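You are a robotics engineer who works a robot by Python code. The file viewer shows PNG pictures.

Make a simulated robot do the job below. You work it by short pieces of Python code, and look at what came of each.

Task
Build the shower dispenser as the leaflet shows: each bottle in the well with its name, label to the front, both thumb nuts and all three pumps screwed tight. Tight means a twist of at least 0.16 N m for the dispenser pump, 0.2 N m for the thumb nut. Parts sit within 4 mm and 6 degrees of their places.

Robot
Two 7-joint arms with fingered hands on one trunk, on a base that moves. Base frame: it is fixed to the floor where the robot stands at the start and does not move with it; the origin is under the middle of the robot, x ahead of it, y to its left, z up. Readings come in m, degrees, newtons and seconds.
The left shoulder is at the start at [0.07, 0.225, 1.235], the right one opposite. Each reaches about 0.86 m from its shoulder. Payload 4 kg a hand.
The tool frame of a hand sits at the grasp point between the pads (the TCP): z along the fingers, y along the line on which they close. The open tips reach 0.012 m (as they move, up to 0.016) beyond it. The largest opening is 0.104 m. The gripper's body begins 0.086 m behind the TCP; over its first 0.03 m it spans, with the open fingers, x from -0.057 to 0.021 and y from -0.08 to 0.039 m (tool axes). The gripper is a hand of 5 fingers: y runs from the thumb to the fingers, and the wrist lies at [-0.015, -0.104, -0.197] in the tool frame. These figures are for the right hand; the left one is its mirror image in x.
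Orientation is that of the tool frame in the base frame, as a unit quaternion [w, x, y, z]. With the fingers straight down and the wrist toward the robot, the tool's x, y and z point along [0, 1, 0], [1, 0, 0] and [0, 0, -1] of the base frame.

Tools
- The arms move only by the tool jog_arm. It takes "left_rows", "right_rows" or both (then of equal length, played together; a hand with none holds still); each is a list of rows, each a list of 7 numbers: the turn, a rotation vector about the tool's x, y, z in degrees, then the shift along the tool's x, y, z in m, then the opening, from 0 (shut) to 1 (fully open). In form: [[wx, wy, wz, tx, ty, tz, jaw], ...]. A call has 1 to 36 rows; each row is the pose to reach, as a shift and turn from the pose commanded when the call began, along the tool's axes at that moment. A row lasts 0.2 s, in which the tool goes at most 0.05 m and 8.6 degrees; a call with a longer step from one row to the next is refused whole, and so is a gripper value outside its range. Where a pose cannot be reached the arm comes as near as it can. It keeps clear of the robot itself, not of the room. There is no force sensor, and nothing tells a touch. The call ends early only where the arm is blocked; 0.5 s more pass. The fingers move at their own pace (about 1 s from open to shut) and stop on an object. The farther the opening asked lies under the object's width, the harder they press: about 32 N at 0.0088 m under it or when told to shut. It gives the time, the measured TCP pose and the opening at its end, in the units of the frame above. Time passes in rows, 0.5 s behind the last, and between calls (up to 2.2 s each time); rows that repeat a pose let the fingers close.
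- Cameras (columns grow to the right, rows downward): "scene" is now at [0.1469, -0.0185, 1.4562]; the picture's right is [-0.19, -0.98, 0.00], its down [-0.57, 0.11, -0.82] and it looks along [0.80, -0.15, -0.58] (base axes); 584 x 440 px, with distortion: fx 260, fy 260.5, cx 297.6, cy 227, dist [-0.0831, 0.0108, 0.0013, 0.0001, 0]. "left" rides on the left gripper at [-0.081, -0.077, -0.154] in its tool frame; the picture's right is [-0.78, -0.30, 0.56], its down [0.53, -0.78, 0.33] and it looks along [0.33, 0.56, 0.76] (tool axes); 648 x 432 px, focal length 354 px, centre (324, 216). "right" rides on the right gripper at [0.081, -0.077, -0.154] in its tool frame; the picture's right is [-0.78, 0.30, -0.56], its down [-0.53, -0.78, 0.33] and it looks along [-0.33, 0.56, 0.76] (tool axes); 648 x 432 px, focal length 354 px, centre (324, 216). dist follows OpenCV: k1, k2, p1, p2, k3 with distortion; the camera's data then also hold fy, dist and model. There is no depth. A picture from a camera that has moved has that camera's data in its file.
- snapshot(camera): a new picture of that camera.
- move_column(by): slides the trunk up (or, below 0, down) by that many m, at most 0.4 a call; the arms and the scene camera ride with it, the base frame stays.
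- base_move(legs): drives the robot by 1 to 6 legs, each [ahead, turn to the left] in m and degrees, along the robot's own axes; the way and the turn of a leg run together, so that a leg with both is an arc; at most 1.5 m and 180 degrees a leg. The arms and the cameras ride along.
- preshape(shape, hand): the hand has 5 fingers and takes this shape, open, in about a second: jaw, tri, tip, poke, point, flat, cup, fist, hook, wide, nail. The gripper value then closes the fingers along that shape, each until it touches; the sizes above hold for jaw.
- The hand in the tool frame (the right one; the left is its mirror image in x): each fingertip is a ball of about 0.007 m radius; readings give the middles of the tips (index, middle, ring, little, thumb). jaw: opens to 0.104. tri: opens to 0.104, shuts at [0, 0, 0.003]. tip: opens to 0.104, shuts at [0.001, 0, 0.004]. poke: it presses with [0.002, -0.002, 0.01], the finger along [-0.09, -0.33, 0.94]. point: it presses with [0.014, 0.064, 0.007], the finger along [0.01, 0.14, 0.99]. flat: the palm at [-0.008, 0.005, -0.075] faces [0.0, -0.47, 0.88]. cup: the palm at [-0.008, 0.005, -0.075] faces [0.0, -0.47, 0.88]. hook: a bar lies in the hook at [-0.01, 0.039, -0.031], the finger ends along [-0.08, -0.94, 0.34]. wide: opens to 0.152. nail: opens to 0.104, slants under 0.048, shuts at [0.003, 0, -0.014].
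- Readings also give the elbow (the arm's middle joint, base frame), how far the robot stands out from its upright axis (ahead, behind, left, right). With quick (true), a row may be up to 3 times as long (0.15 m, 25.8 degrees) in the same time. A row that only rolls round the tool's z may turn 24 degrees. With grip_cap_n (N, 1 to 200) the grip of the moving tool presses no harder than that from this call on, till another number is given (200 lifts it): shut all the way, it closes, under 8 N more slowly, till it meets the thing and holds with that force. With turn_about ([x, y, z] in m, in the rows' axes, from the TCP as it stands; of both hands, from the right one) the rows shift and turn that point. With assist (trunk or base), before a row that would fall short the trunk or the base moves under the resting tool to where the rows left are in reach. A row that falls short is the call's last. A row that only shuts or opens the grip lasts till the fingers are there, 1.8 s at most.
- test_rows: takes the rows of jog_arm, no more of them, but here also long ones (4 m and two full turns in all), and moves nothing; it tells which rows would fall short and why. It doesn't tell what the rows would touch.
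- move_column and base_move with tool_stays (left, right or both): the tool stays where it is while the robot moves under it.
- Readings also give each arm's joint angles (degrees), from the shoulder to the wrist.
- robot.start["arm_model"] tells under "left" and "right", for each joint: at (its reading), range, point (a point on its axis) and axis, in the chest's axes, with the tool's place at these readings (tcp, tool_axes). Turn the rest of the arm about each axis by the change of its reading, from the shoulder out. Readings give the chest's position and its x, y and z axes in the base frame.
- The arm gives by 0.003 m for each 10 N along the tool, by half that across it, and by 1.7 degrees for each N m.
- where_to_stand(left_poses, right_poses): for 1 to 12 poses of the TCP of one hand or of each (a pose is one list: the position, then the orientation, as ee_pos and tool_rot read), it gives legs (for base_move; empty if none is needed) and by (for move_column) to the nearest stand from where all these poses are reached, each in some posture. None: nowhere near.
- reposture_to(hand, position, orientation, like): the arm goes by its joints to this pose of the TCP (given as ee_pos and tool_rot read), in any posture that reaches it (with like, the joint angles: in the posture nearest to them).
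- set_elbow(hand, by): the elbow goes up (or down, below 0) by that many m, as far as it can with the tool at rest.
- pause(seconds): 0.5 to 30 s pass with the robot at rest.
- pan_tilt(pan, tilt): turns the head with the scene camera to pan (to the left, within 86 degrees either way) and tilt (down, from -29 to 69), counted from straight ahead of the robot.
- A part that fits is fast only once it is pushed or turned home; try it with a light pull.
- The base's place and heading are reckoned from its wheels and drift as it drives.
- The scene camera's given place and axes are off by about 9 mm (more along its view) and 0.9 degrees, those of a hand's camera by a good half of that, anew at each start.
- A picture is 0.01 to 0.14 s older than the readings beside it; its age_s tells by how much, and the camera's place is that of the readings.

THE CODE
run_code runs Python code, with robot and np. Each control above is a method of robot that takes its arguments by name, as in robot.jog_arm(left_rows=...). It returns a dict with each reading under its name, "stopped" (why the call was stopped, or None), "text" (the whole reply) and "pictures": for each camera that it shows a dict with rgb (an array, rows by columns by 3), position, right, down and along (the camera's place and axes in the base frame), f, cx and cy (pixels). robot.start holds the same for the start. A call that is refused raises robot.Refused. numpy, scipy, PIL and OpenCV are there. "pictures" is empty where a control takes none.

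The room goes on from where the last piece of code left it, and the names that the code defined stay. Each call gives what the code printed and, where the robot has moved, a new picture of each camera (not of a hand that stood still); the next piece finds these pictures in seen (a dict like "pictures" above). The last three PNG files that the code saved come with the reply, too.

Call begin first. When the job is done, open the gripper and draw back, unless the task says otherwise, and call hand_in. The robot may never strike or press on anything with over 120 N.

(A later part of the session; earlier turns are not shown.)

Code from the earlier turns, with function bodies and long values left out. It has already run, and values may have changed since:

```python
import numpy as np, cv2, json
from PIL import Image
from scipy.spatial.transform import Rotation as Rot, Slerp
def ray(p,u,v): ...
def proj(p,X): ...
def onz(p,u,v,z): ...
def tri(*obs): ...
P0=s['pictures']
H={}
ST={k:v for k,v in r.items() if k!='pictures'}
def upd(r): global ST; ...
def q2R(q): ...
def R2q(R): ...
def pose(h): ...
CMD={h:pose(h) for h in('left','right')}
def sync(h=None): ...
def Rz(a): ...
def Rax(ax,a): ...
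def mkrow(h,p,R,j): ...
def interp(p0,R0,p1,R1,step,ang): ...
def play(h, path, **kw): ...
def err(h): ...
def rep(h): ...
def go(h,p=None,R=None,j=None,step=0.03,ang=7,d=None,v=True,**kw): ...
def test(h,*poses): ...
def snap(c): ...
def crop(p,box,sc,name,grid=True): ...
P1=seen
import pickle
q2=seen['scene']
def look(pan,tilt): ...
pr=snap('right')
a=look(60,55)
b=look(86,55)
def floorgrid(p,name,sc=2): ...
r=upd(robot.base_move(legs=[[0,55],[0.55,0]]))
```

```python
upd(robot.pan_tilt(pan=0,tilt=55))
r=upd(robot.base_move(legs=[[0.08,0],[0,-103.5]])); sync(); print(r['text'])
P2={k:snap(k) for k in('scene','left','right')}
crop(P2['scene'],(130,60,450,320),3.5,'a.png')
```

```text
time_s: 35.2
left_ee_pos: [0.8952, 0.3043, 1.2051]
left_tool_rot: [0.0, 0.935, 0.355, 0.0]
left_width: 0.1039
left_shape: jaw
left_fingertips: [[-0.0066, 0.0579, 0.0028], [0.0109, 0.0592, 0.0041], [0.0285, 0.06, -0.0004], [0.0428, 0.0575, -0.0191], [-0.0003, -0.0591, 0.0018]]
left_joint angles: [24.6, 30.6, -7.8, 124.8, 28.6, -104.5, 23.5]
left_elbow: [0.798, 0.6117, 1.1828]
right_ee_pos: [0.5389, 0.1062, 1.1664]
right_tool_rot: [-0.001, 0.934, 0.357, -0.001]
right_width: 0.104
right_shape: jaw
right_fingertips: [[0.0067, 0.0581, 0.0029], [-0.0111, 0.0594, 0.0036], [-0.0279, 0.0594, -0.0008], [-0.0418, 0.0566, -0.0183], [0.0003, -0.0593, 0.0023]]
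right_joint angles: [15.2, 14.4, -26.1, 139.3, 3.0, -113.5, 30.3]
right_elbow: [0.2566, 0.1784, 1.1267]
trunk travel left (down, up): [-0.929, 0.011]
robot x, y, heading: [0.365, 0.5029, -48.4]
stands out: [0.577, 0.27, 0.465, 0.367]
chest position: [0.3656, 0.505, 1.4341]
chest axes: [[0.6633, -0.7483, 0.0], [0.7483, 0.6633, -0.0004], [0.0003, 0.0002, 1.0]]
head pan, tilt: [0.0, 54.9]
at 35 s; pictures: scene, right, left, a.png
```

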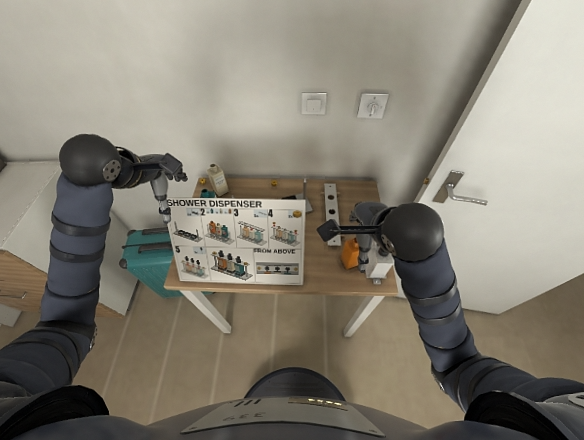

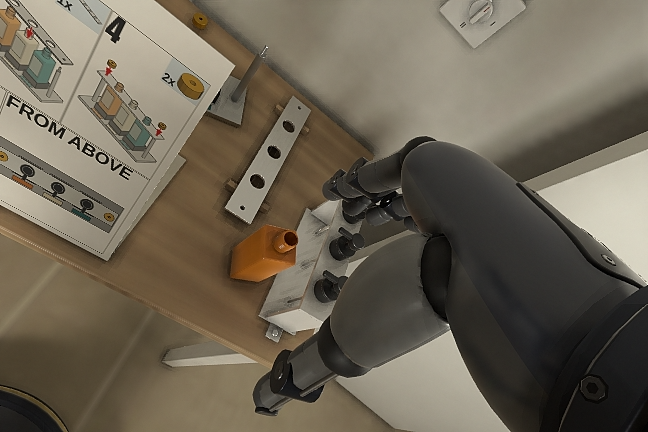

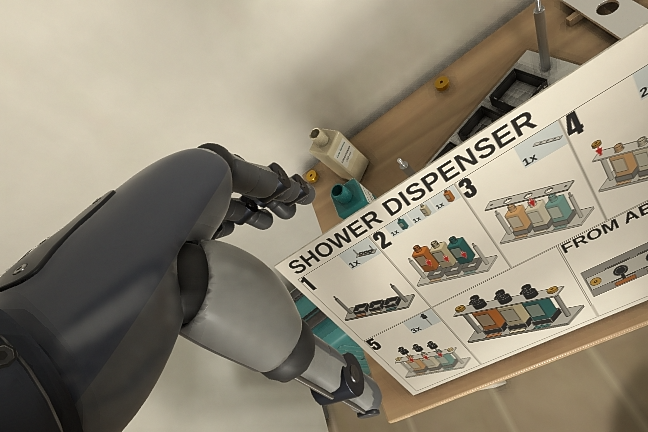

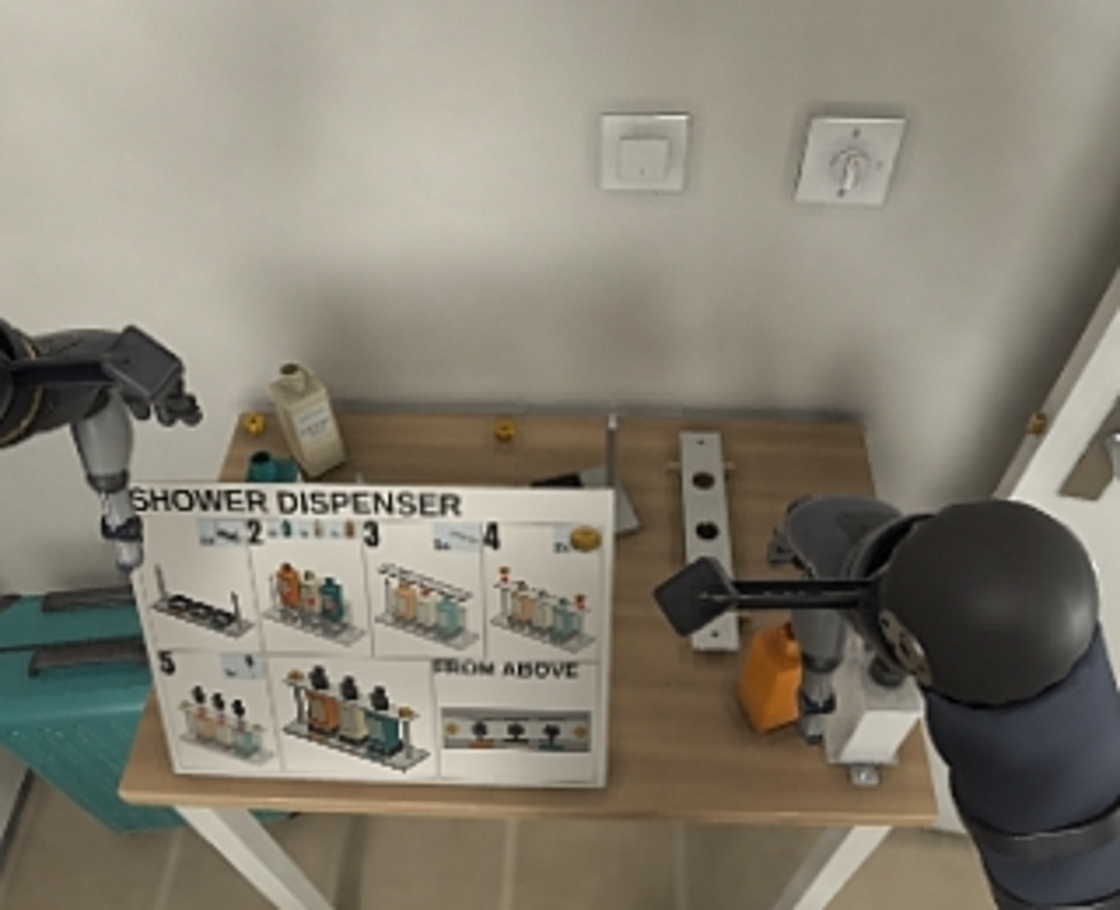

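```python
S=P2['scene'];L=P2['left'];Rr=P2['right']
c=lambda u,v:(130+u/3.5,60+v/3.5)
print('near left',tri((S,*c(120,793)),(L,389,418)))
print('far right',tri((S,*c(860,424)),(Rr,373,154)))
print('nut1',tri((S,*c(504,429)),(Rr,200,19),(L,441,81)))
print('nut2',tri((S,*c(253,422)),(L,312,175)))
print('post R top',tri((S,*c(613,415)),(Rr,267,47)))
print('beige mouth',tri((S,*c(290,371)),(L,316,133)))
print('teal mouth',tri((S,*c(260,458)),(L,338,190)))
print('leaf TR',tri((S,*c(614,489)),(Rr,235,65)))
print('leaf BR',tri((S,*c(607,786)),(Rr,107,260)))
print('leaf TL',tri((S,*c(128,481)),(L,275,266)))
print('leaf BL',tri((S,*c(175,772)),(L,412,394)))
for z in(0.78,0.8):
  for n,(u,v) in dict(nr=(934,818),nl=(120,793),fr=(860,424),fl=(240,415)).items(): print(z,n,onz(S,*c(u,v),z))
```

```text
near left (array([0.9932, 0.4569, 0.8237]), array([0.004, 0.004]))
far right (array([ 0.7718, -0.54  ,  0.709 ]), array([0.0009, 0.0009]))
nut1 (array([ 1.0508, -0.116 ,  0.8191]), array([0.008 , 0.0084, 0.002 ]))
nut2 (array([1.1605, 0.1365, 0.9552]), array([0.0044, 0.0044]))
post R top (array([ 0.9197, -0.1605,  0.9035]), array([0.0034, 0.0034]))
beige mouth (array([1.1505, 0.081 , 0.9909]), array([0.005, 0.005]))
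teal mouth (array([1.0413, 0.1873, 1.0286]), array([0.002, 0.002]))
leaf TR (array([0.7724, 0.0135, 1.0396]), array([0.0025, 0.0025]))
leaf BR (array([0.6487, 0.154 , 0.8514]), array([0.0028, 0.0028]))
leaf TL (array([1.0127, 0.3007, 1.1188]), array([0.0013, 0.0013]))
leaf BL (array([0.962 , 0.4092, 0.8408]), array([0.0024, 0.0024]))
0.78 nr [ 0.4078 -0.0538  0.78  ]
0.78 nl [1.0262 0.4629 0.78  ]
0.78 fr [ 0.7479 -0.4667  0.78  ]
0.78 fl [1.3726 0.0631 0.78  ]
0.8 nr [ 0.4089 -0.0429  0.8   ]
0.8 nl [1.0126 0.4616 0.8   ]
0.8 fr [ 0.7409 -0.446   0.8   ]
0.8 fl [1.3508 0.0713 0.8   ]
at 35 s; pictures: none, as the robot has not moved
```

```python
TF=dict(R=Rz(-50.0),o=np.array([0.41,-0.043,0.]))
def b2t(p): return TF['R'].T@(np.array(p,float)-TF['o'])
def t2b(p): return TF['R']@np.array(p,float)+TF['o']
def pose(h): return b2t(ST[h+'_ee_pos']), TF['R'].T@q2R(ST[h+'_tool_rot'])
def rep(h):
    p,R=pose(h); e,a=err(h)
    print(h,'p',p,'err mm',e.round(1),'deg',a.round(1),'w',ST[h+'_width'],'J',ST[h+'_joint angles'],'elb',b2t(ST[h+'_elbow']).round(3))
def base():
    x,y,hd=ST['robot x, y, heading']; p=b2t([x,y,0]); return p[0],p[1],hd-np.degrees(np.arctan2(TF['R'][1,0],TF['R'][0,0]))
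CAL={k:np.zeros(6) for k in('scene','left','right')}
def applycal(p,c=None):
    c=CAL[p['cam']] if c is None else c
    Rc=p['R0']@Rot.from_rotvec(c[:3]).as_matrix()
    p['position']=p['p0']+p['R0']@c[3:6]; p['right'],p['down'],p['along']=Rc.T
    return p
def wrap(p,c):
    p=dict(p); p['cam']=c
    Rc=np.stack([p['right'],p['down'],p['along']],1); u,_,vt=np.linalg.svd(Rc); Rc=u@vt
    p['p0']=b2t(p['position']); p['R0']=TF['R'].T@Rc
    if c!='scene': p['tcp']=pose(c)
    return applycal(p)
ALL=[]
def snap(c):
    r=robot.snapshot(camera=c); upd(r); p=wrap(r['pictures'][c],c); p['id']=len(ALL); ALL.append(p); return p
RD=np.array([[0,1,0],[1,0,0],[0,0,-1.]]).T   # fingers down, tool y along +X
def down(yaw=0,pitch=0,roll=0):
    # yaw about vertical; pitch>0: fingers point forward (about tool x); roll about tool y
    return Rz(yaw)@Rax([0,-1,0],pitch)@Rax([1,0,0],roll)@RD
print(base())
r=upd(robot.base_move(legs=[[0,19],[0.17,0],[0,-20.6]])); sync(); print(base()); rep('left'); rep('right')
A0={k:snap(k) for k in('scene','left','right')}
print(robot.snapshot(camera='left').keys())
```

```text
(np.float64(-0.4471091039345444), np.float64(0.31642575618752783), np.float64(1.6000000000000085))
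(np.float64(-0.28917229301060465), np.float64(0.38127861853897466), np.float64(0.5000000000000071))
left p [0.2098 0.6464 1.2037] err mm [0. 0. 0.] deg [0. 0. 0.] w 0.1039 J [24.6, 30.7, -7.7, 124.8, 28.7, -104.5, 23.5] elb [-0.084  0.772  1.183]
right p [0.1248 0.2469 1.168 ] err mm [0. 0. 0.] deg [0. 0. 0.] w 0.104 J [15.1, 14.4, -26.2, 139.4, 2.9, -113.5, 30.4] elb [-0.114  0.083  1.127]
dict_keys(['stopped', 'text', 'taken', 'pictures'])
at 39 s; pictures: scene, right, left
```

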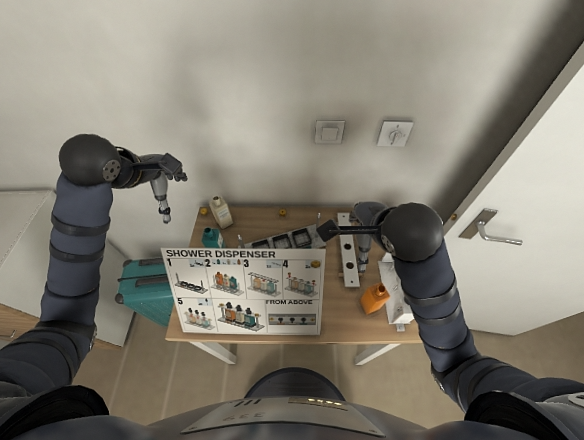

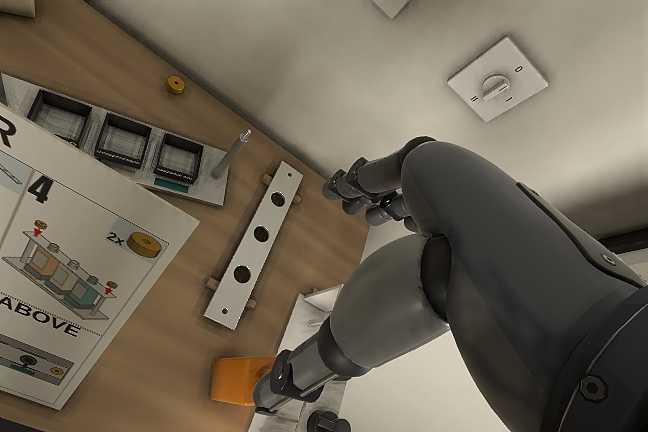

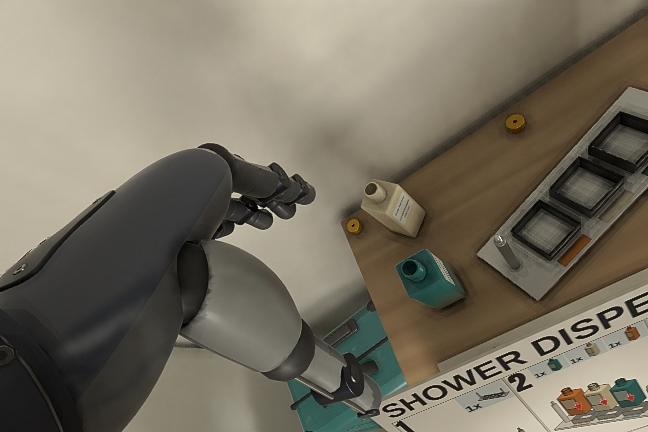

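```python
from scipy.optimize import least_squares
AM=robot.start['arm_model']
def rodr(ax,a):
    x,y,z=ax;c=np.cos(a);s_=np.sin(a);C=1-c
    return np.array([[c+x*x*C,x*y*C-z*s_,x*z*C+y*s_],[y*x*C+z*s_,c+y*y*C,y*z*C-x*s_],[z*x*C-y*s_,z*y*C+x*s_,c+z*z*C]])
for h in AM:
    AM[h]['ax']=[np.array(a)/np.linalg.norm(a) for a in AM[h]['axis']]; AM[h]['pt']=[np.array(a) for a in AM[h]['point']]
def chest():
    return b2t(ST['chest position']), TF['R'].T@np.array(ST['chest axes']).T
def fk(h,q,ch=None):
    m=AM[h]; c,C=ch or chest(); R=C.copy(); t=c.copy(); pts=[];axs=[]
    for i in range(7):
        pts.append(R@m['pt'][i]+t); axs.append(R@m['ax'][i])
        Ri=rodr(m['ax'][i],np.radians(q[i]-m['at'][i])); t=t+R@(m['pt'][i]-Ri@m['pt'][i]); R=R@Ri
    return R@np.array(m['tcp'])+t, R@np.array(m['tool_axes']).T, np.array(pts), np.array(axs)
def ik(h,p,R,q0=None,ch=None,marg=3,it=60):
    q=np.array(ST[h+'_joint angles'] if q0 is None else q0,float); rg=np.array(AM[h]['range']); lo=rg[:,0]+marg; hi=rg[:,1]-marg
    for k in range(it):
        pp,RR,pts,axs=fk(h,q,ch)
        e=np.r_[p-pp,0.3*Rot.from_matrix(R@RR.T).as_rotvec()]
        if np.linalg.norm(e)<2e-4: break
        J=np.vstack([np.cross(axs,pp-pts).T,0.3*axs.T]); free=np.ones(7,bool)
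        for _ in range(3):
            Jf=J*free; dq=np.degrees(Jf.T@np.linalg.solve(Jf@Jf.T+1e-4*np.eye(6),e))
            bad=((q<=lo)&(dq<0))|((q>=hi)&(dq>0))
            if not bad.any(): break
            free&=~bad
        dq*=min(1,10/max(abs(dq).max(),1e-9)); q=np.clip(q+dq,lo,hi)
    return q,np.linalg.norm(e),pts
def sim(h,poses,q0=None,ch=None,v=True,start=None):
    p0,R0=start or CMD[h]; q=q0; out=[]
    for p,R in poses:
        p=np.array(p,float); worst=0
        for a,b in interp(p0,R0,p,R,0.03,8):
            q,e,pts=ik(h,a,b,q,ch); worst=max(worst,e)
        out.append((q,worst,pts)); p0,R0=p,R
        if v: print(p.round(3),'q',q.round(0),'e %.4f'%worst,'elb',pts[3].round(2),'wr',pts[5].round(2))
    return out
for h in('left','right'):
    p,R,pts,_=fk(h,ST[h+'_joint angles']); print(p,pose(h)[0],pts[3],pts[5])
sim('right',[([0.25,0.22,1.12],down(0)),([0.3,0.25,1.1],down(30)),([0.3,0.25,1.1],down(-30)),([0.4,0.35,0.95],down(0))]+[([0.4,0.35,0.95],down(a)) for a in(30,60,90,120,150,0,-30,-60,-90,-120)]);
print(robot.test_rows(right_rows=[mkrow('right',np.array([0.25,0.22,1.12]),down(0),1)]))
```

```text
[0.2097 0.6463 1.2055] [0.2098 0.6464 1.2037] [-0.0854  0.7713  1.1842] [0.1054 0.6602 1.4029]
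[0.125  0.2467 1.1672] [0.1248 0.2469 1.168 ] [-0.1156  0.0813  1.1292] [0.0214 0.2304 1.3648]
[0.25 0.22 1.12] q [ 22.  15. -21. 113.   8. -94.  25.] e 0.0000 elb [-0.08  0.08  1.15] wr [0.15 0.21 1.32]
[0.3  0.25 1.1 ] q [ 31.  18. -23.  96.  31. -80.  -2.] e 0.0000 elb [-0.04  0.06  1.17] wr [0.22 0.18 1.3 ]
[0.3  0.25 1.1 ] q [ 29.   2. -25.  95. -16. -99.  49.] e 0.0000 elb [-0.04  0.15  1.16] wr [0.2  0.29 1.3 ]
[0.4  0.35 0.95] q [ 44.  -7. -32.  40.  -3. -49.  35.] e 0.0000 elb [0.02 0.21 1.21] wr [0.3  0.34 1.15]
[0.4  0.35 0.95] q [ 47.  -2. -33.  36.  30. -43. -12.] e 0.0001 elb [0.03 0.18 1.22] wr [0.32 0.28 1.15]
[0.4  0.35 0.95] q [ 61.  -7. -29.   5.  63. -46. -71.] e 0.0126 elb [0.07 0.19 1.27] wr [0.35 0.25 1.15]
[0.4  0.35 0.95] q [ 63.  -6. -38.   5.  73. -63. -97.] e 0.0547 elb [0.07 0.19 1.28] wr [0.35 0.25 1.16]
[0.4  0.35 0.95] q [  64.   -7.  -44.    5.   72.  -78. -118.] e 0.0939 elb [0.08 0.19 1.29] wr [0.36 0.26 1.18]
[0.4  0.35 0.95] q [  66.   -9.  -52.    5.   67.  -89. -139.] e 0.1239 elb [0.08 0.2  1.3 ] wr [0.36 0.28 1.2 ]
[0.4  0.35 0.95] q [ 61. -14. -86.   5.  50. -33.  40.] e 0.1179 elb [0.06 0.26 1.28] wr [0.32 0.34 1.14]
[0.4  0.35 0.95] q [ 61. -19. -95.   5.  41. -50.  81.] e 0.0204 elb [0.05 0.28 1.29] wr [0.3  0.39 1.15]
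[0.4  0.35 0.95] q [  62.  -20. -100.    5.   47.  -68.  106.] e 0.0408 elb [0.06 0.26 1.29] wr [0.3  0.4  1.16]
[0.4  0.35 0.95] q [ 64. -20. -97.   5.  52. -82. 127.] e 0.0811 elb [0.06 0.26 1.3 ] wr [0.31 0.4  1.18]
[0.4  0.35 0.95] q [ 67. -19. -91.   5.  59. -92. 149.] e 0.1124 elb [0.07 0.26 1.31] wr [0.33 0.4  1.2 ]
{'stopped': None, 'text': 'every row is in reach\nright fingertips at the last pose, as now bent (base frame): [[0.782, -0.134, 1.116], [0.769, -0.145, 1.115], [0.756, -0.156, 1.119], [0.743, -0.164, 1.138], [0.702, -0.048, 1.117]]', 'every row is in reach': '', 'right fingertips at the last pose, as now bent (base frame)': [[0.782, -0.134, 1.116], [0.769, -0.145, 1.115], [0.756, -0.156, 1.119], [0.743, -0.164, 1.138], [0.702, -0.048, 1.117]], 'pictures': {}}
at 39 s; pictures: scene
```

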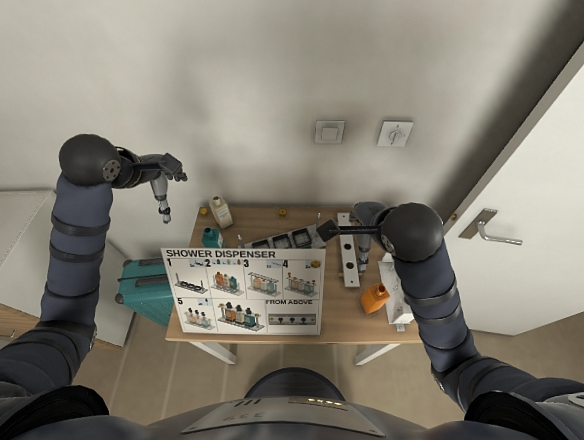

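```python
S=A0['scene'];L=A0['left'];Rr=A0['right']
print('nut1',tri((Rr,175,83),(L,515,122),(S,283,212)))
print('nut2',tri((L,353,226),(S,203,210.5)))
print('leafTR',tri((Rr,199,220),(S,326,250)), 'leafTL',tri((L,374,398),(S,160,247)))
CR=[A0['right']]
views=[([0.2,0.2,1.15],down(0)),([0.26,0.22,1.13],down(0)),([0.26,0.22,1.13],down(20)),([0.24,0.2,1.13],down(40)),([0.24,0.2,1.13],down(20,20)),([0.26,0.24,1.13],down(0,20)),([0.26,0.26,1.13],down(-25,0)),([0.26,0.26,1.13],down(-25,-12,0)),([0.24,0.24,1.13],down(0,0,20)),([0.24,0.2,1.13],down(0,0,-20)),([0.25,0.2,1.13],down(10,-15,0))]
sim('right',views);
```

```text
nut1 (array([0.4654, 0.4436, 0.8241]), array([0.0074, 0.0004, 0.0071]))
nut2 (array([0.4222, 0.7289, 0.896 ]), array([0.0013, 0.0013]))
leafTR (array([0.1636, 0.3124, 1.067 ]), array([0.0001, 0.0001])) leafTL (array([0.1622, 0.7153, 1.0768]), array([0.0099, 0.0099]))
[0.2  0.2  1.15] q [  18.   18.  -17.  126.   11. -102.   25.] e 0.0000 elb [-0.1   0.06  1.14] wr [0.1  0.19 1.35]
[0.26 0.22 1.13] q [ 24.  14. -20. 112.   9. -95.  24.] e 0.0000 elb [-0.07  0.08  1.15] wr [0.16 0.21 1.33]
[0.26 0.22 1.13] q [ 25.  20. -18. 110.  26. -89.   8.] e 0.0000 elb [-0.07  0.05  1.16] wr [0.17 0.17 1.33]
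[0.24 0.2  1.13] q [ 24.  27. -15. 109.  45. -87. -11.] e 0.0000 elb [-0.08  0.01  1.17] wr [0.17 0.12 1.33]
[0.24 0.2  1.13] q [  5.  21.  -8. 122.  24. -65.   1.] e 0.0000 elb [-0.17  0.04  1.13] wr [0.09 0.13 1.28]
[0.26 0.24 1.13] q [  8.   3. -16. 120. -10. -72.  16.] e 0.0001 elb [-0.15  0.14  1.11] wr [0.09 0.23 1.28]
[0.26 0.26 1.13] q [ 21. -13. -14. 107. -30. -99.  28.] e 0.0000 elb [-0.08  0.23  1.14] wr [0.16 0.29 1.33]
[0.26 0.26 1.13] q [  28.  -14.   -7.  100.  -25. -107.   25.] e 0.0000 elb [-0.05  0.24  1.16] wr [0.2  0.27 1.34]
[0.24 0.24 1.13] q [ 16.  -9.   6. 116.   9. -94.   4.] e 0.0000 elb [-0.11  0.21  1.13] wr [0.14 0.16 1.31]
[0.24 0.2  1.13] q [ 19.  -1. -17. 114. -22. -99.   2.] e 0.0000 elb [-0.09  0.17  1.13] wr [0.14 0.25 1.32]
[0.25 0.2  1.13] q [  29.   -3.   -1.  103.    0. -110.   -8.] e 0.0000 elb [-0.04  0.17  1.16] wr [0.2  0.18 1.35]
at 39 s; pictures: none, as the robot has not moved
```

```python
def shots(h,views,store):
    for p,R in views:
        r=go(h,p,R)
        if r.get('stopped'): break
        store.append(snap(h))
def mosaic(ps,name,cols=2):
    ims=[p['rgb'] for p in ps]
    while len(ims)%cols: ims.append(ims[0]*0)
    Image.fromarray(np.vstack([np.hstack(ims[i:i+cols]) for i in range(0,len(ims),cols)])).save(name)
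shots('right',views[:6],CR)
mosaic(CR[1:],'a.png')
```

```text
right p [0.2006 0.1998 1.1501] err mm [ 0.6 -0.2  0.1] deg [-0.  -0.  -0.1] w 0.104 J [18.3, 17.8, -17.0, 126.0, 10.5, -102.4, 24.9] elb [-0.098  0.06   1.138]
right p [0.2605 0.2205 1.1297] err mm [ 0.5  0.5 -0.3] deg [-0.  -0.1 -0.1] w 0.104 J [24.4, 14.1, -20.1, 111.9, 8.3, -95.1, 24.1] elb [-0.066  0.081  1.152]
right p [0.2608 0.2204 1.1292] err mm [ 0.8  0.4 -0.8] deg [ 0.1 -0.1  0.1] w 0.104 J [25.2, 19.3, -18.0, 110.1, 25.6, -89.1, 7.3] elb [-0.067  0.051  1.161]
right p [0.2404 0.1993 1.1294] err mm [ 0.4 -0.7 -0.6] deg [-0.2 -0.2  0.1] w 0.104 J [24.1, 26.4, -14.9, 109.4, 44.5, -86.7, -11.8] elb [-0.078  0.016  1.172]
right p [0.2401 0.2003 1.13  ] err mm [0.1 0.3 0. ] deg [-0.1  0.   0.1] w 0.104 J [5.6, 20.6, -7.7, 122.2, 24.5, -65.8, 0.6] elb [-0.164  0.044  1.13 ]
right p [0.2611 0.2399 1.13  ] err mm [ 1.1 -0.1  0. ] deg [-0.2  0.1 -0.2] w 0.104 J [9.9, 8.8, -19.7, 119.9, -9.5, -73.3, 22.7] elb [-0.141  0.11   1.116]
at 46 s; pictures: scene, right, a.png
```

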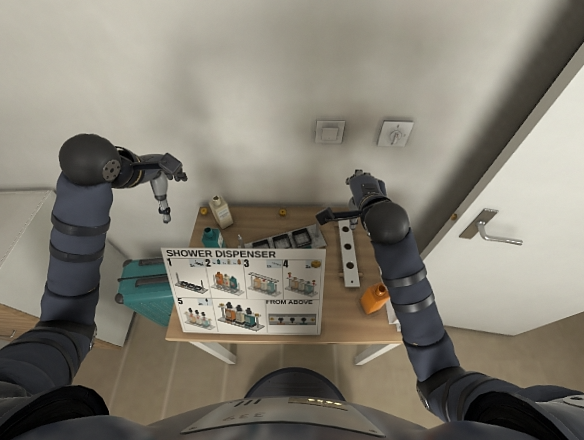

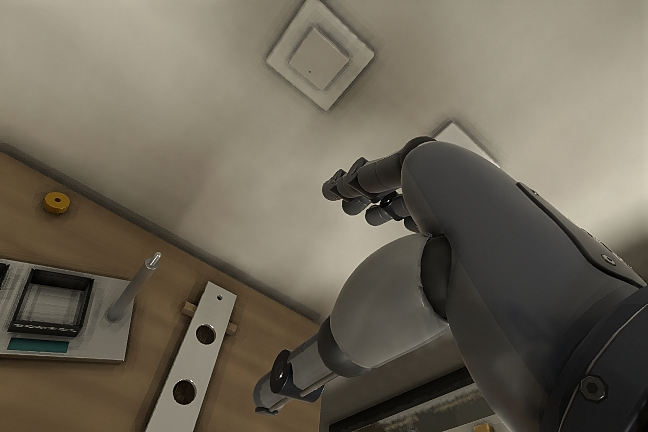

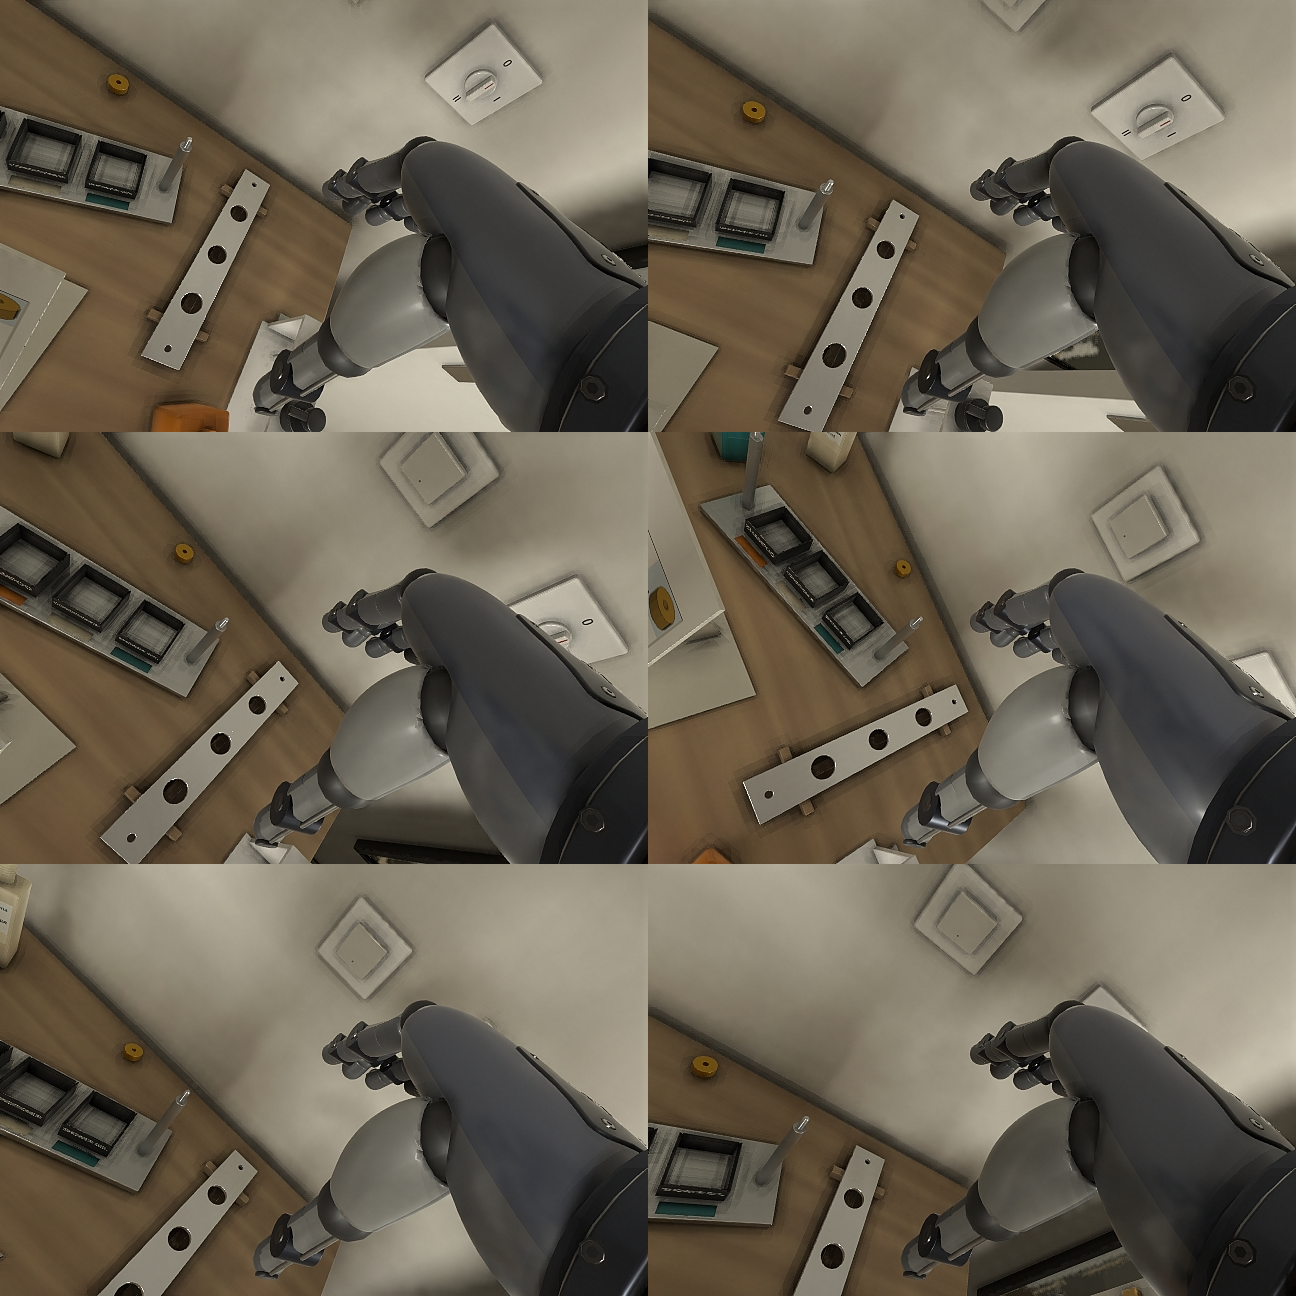

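```python
views2=[([0.28,0.26,1.13],down(-25,0)),([0.30,0.27,1.12],down(-25,-12,0)),([0.28,0.26,1.12],down(10,0,-20)),([0.28,0.24,1.12],down(20,-10,15)),([0.30,0.2,1.1],down(45,-18,0)),([0.32,0.24,1.05],down(20,-12,0))]
o=sim('right',views2)
shots('right',views2,CR)
mosaic(CR[7:],'a.png')
viewsL=[([0.28,0.62,1.17],down(0)),([0.30,0.6,1.14],down(-20)),([0.28,0.6,1.14],down(-45,-10)),([0.32,0.55,1.14],down(20,-10)),([0.3,0.55,1.14],down(0,0,20)),([0.3,0.6,1.14],down(-20,-10,-15)),([0.3,0.6,1.14],down(-20,15,0))]
sim('left',viewsL);
```

```text
[0.28 0.26 1.13] q [  26.   -7.  -17.  102.  -24. -100.   34.] e 0.0000 elb [-0.06  0.2   1.15] wr [0.18 0.29 1.33]
[0.3  0.27 1.12] q [  34.  -10.  -11.   89.  -18. -104.   32.] e 0.0000 elb [-0.02  0.22  1.18] wr [0.24 0.28 1.33]
[0.28 0.26 1.12] q [ 26.   2. -27. 104. -13. -94.   6.] e 0.0000 elb [-0.05  0.15  1.15] wr [0.17 0.29 1.31]
[0.28 0.24 1.12] q [  31.    2.   -1.   94.   23. -101.   -4.] e 0.0000 elb [-0.03  0.15  1.16] wr [0.24 0.15 1.32]
[0.3 0.2 1.1] q [  39.    9.  -12.   81.   27. -101.  -29.] e 0.0000 elb [0.   0.11 1.19] wr [0.28 0.16 1.32]
[0.32 0.24 1.05] q [ 33.   3. -12.  80.  12. -87.  -7.] e 0.0000 elb [-0.02  0.15  1.17] wr [0.27 0.21 1.26]
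right p [0.2786 0.2618 1.1291] err mm [-1.4  1.8 -0.9] deg [-0.2 -0.1  0.2] w 0.104 J [31.4, 6.1, -30.3, 102.2, -9.5, -104.0, 49.3] elb [-0.028  0.133  1.161]
right p [0.301  0.2724 1.1201] err mm [1.  2.4 0.1] deg [-0.2 -0.1  0.2] w 0.104 J [40.2, 6.4, -30.3, 88.9, 4.8, -105.7, 51.6] elb [0.009 0.131 1.195]
right p [0.2818 0.2618 1.1188] err mm [ 1.8  1.8 -1.2] deg [-0.3  0.2 -0. ] w 0.104 J [42.5, 21.1, -52.0, 102.9, 8.7, -95.4, 32.8] elb [0.003 0.05  1.215]
right p [0.2806 0.2413 1.1198] err mm [ 0.6  1.3 -0.2] deg [ 0.2  0.1 -0.1] w 0.104 J [38.6, 27.6, -30.6, 93.5, 49.6, -83.6, 19.2] elb [-0.018  0.013  1.212]
right p [0.2997 0.2007 1.099 ] err mm [-0.3  0.7 -1. ] deg [-0.   0.1  0.1] w 0.104 J [48.8, 27.2, -40.9, 80.4, 52.8, -87.1, -12.9] elb [0.02  0.018 1.25 ]
right p [0.3192 0.2406 1.0492] err mm [-0.8  0.6 -0.8] deg [ 0.  -0.1 -0. ] w 0.104 J [42.4, 21.6, -40.8, 79.9, 35.5, -77.4, 13.5] elb [0.003 0.049 1.214]
[0.28 0.62 1.17] q [ 31.  25. -16. 109.  23. -95.  21.] e 0.0000 elb [-0.05  0.74  1.19] wr [0.18 0.63 1.37]
[0.3  0.6  1.14] q [ 32.  26. -17. 100.  35. -84.   3.] e 0.0000 elb [-0.05  0.75  1.19] wr [0.21 0.65 1.34]
[0.28 0.6  1.14] q [ 39.  29. -22.  92.  51. -93. -19.] e 0.0000 elb [-0.02  0.76  1.22] wr [0.24 0.66 1.35]
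[0.32 0.55 1.14] q [  42.   13.  -27.   90.   11. -102.   42.] e 0.0000 elb [0.01 0.67 1.21] wr [0.25 0.54 1.35]
[0.3  0.55 1.14] q [ 41.  19. -42. 100.   4. -99.  29.] e 0.0000 elb [-0.    0.7   1.21] wr [0.2  0.5  1.33]
[0.3  0.6  1.14] q [ 39.  27. -17.  87.  50. -90.   5.] e 0.0000 elb [-0.02  0.75  1.21] wr [0.26 0.69 1.34]
[0.3  0.6  1.14] q [ 21.  30. -14. 108.  35. -66.   3.] e 0.0000 elb [-0.1   0.77  1.17] wr [0.16 0.67 1.3 ]
at 55 s; pictures: scene, right, a.png
```

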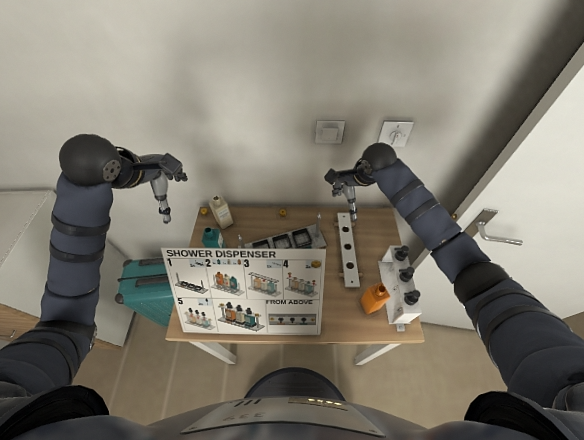

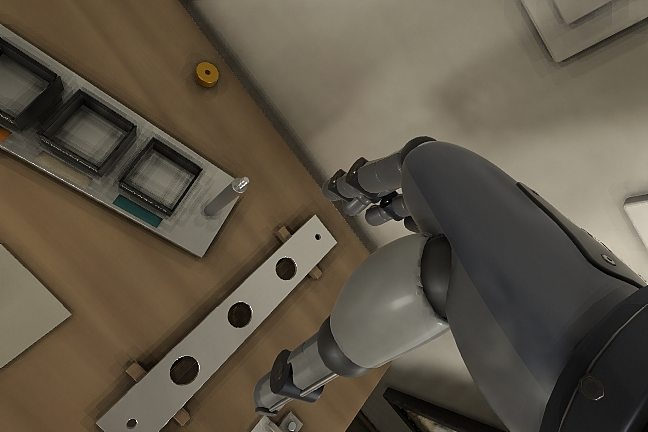

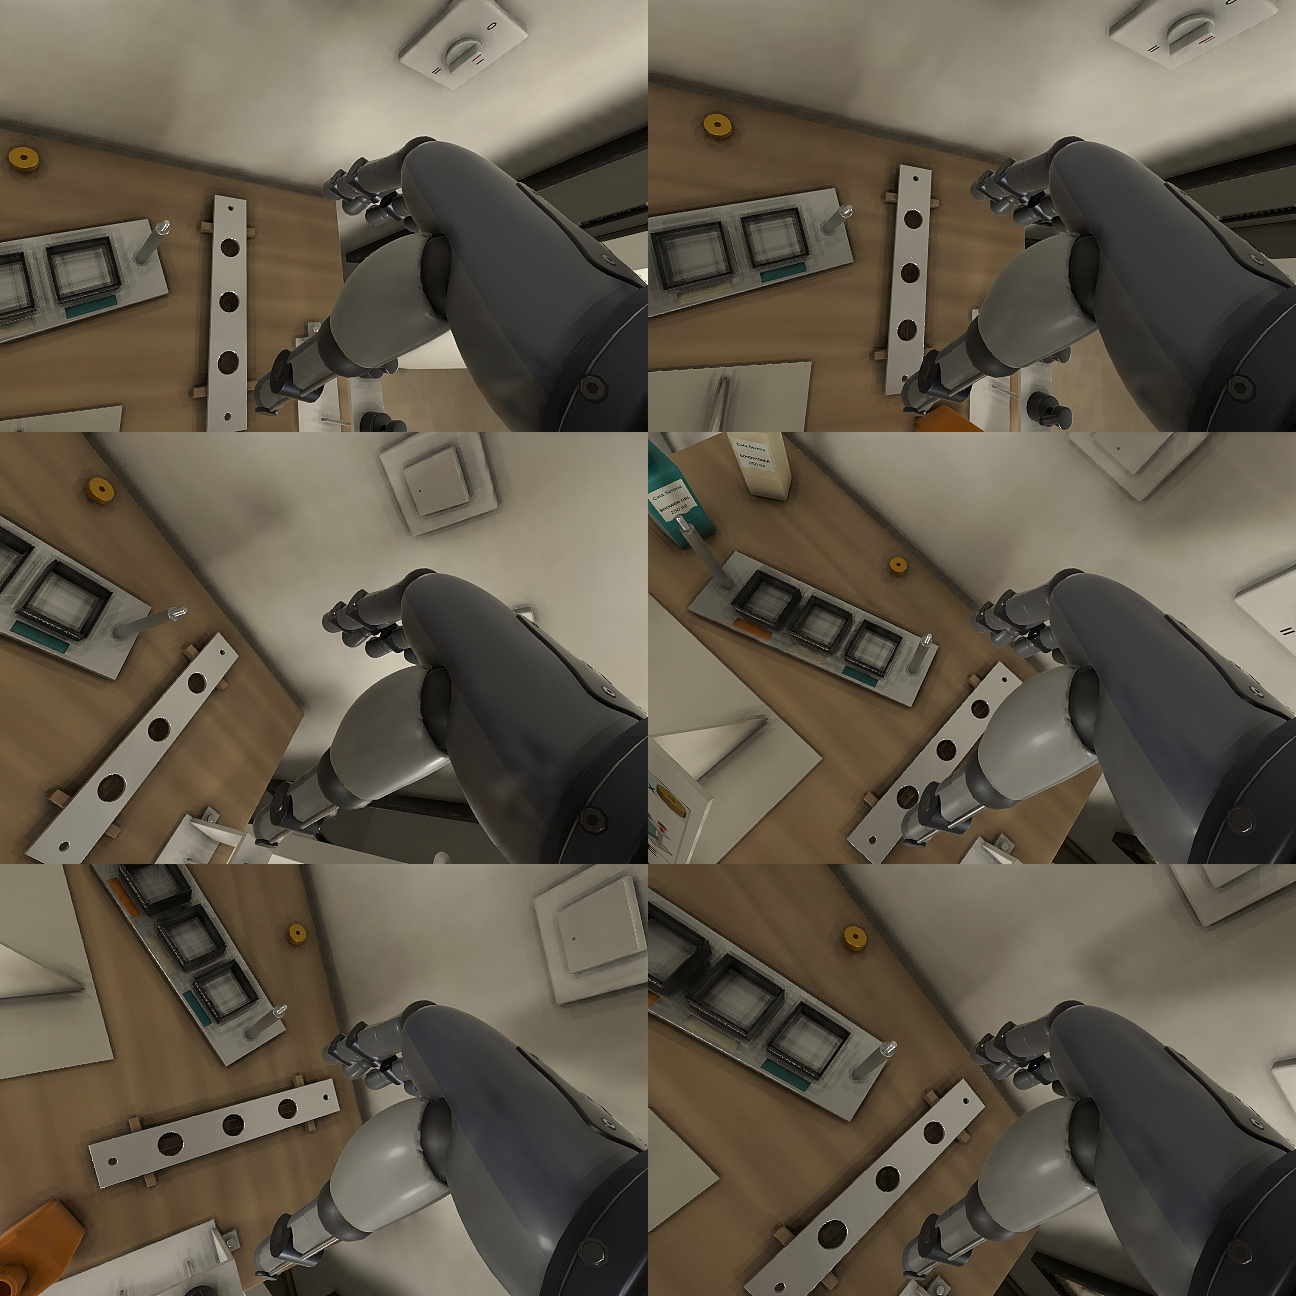

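```python
go('right',[0.24,0.17,1.13],down(10))
CL=[A0['left']]
shots('left',viewsL+[([0.33,0.45,1.14],down(0,-10))],CL)
mosaic(CL[1:],'a.png')
```

```text
right p [0.2397 0.1709 1.1292] err mm [-0.3  0.9 -0.8] deg [-0.3  0.1  0.4] w 0.104 J [27.5, 39.7, -29.5, 116.0, 32.7, -82.6, 29.9] elb [-0.08  -0.048  1.209]
left p [0.2786 0.6178 1.1703] err mm [-1.4 -2.2  0.3] deg [-0.1 -0.1 -0.1] w 0.1039 J [30.5, 25.3, -15.7, 109.6, 22.6, -95.0, 21.6] elb [-0.051  0.742  1.186]
left p [0.3002 0.6006 1.1414] err mm [0.2 0.6 1.4] deg [0.2 0.1 0.1] w 0.1039 J [31.9, 26.3, -17.5, 100.5, 35.0, -84.8, 3.1] elb [-0.047  0.749  1.19 ]
left p [0.2803 0.6015 1.1409] err mm [0.3 1.5 0.9] deg [-0.2 -0.  -0.1] w 0.1039 J [39.4, 28.6, -22.2, 92.1, 51.4, -92.8, -19.5] elb [-0.022  0.756  1.222]
left p [0.319  0.5488 1.1409] err mm [-1.  -1.2  0.9] deg [-0.1 -0.   0.2] w 0.1039 J [42.0, 12.6, -26.6, 89.8, 10.5, -102.6, 42.5] elb [0.01  0.67  1.207]
left p [0.3    0.5503 1.1402] err mm [0.  0.3 0.2] deg [0.3 0.2 0.3] w 0.1039 J [41.0, 18.5, -41.5, 99.7, 3.3, -99.6, 28.7] elb [-0.007  0.697  1.207]
left p [0.3001 0.5996 1.1407] err mm [ 0.1 -0.4  0.7] deg [-0.3 -0.1  0.2] w 0.1039 J [38.4, 26.0, -16.1, 87.1, 49.2, -90.6, 4.5] elb [-0.023  0.747  1.213]
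left p [0.2998 0.6018 1.1419] err mm [-0.2  1.8  1.9] deg [ 0.   0.2 -0. ] w 0.1039 J [20.8, 29.4, -13.5, 107.9, 34.9, -66.7, 2.5] elb [-0.101  0.761  1.172]
left p [0.3294 0.4498 1.1412] err mm [-0.6 -0.2  1.2] deg [ 0.1 -0.   0.1] w 0.1039 J [48.8, 8.3, -38.4, 82.8, 19.8, -95.2, 36.1] elb [0.037 0.642 1.227]
at 69 s; pictures: scene, right, left, a.png
```

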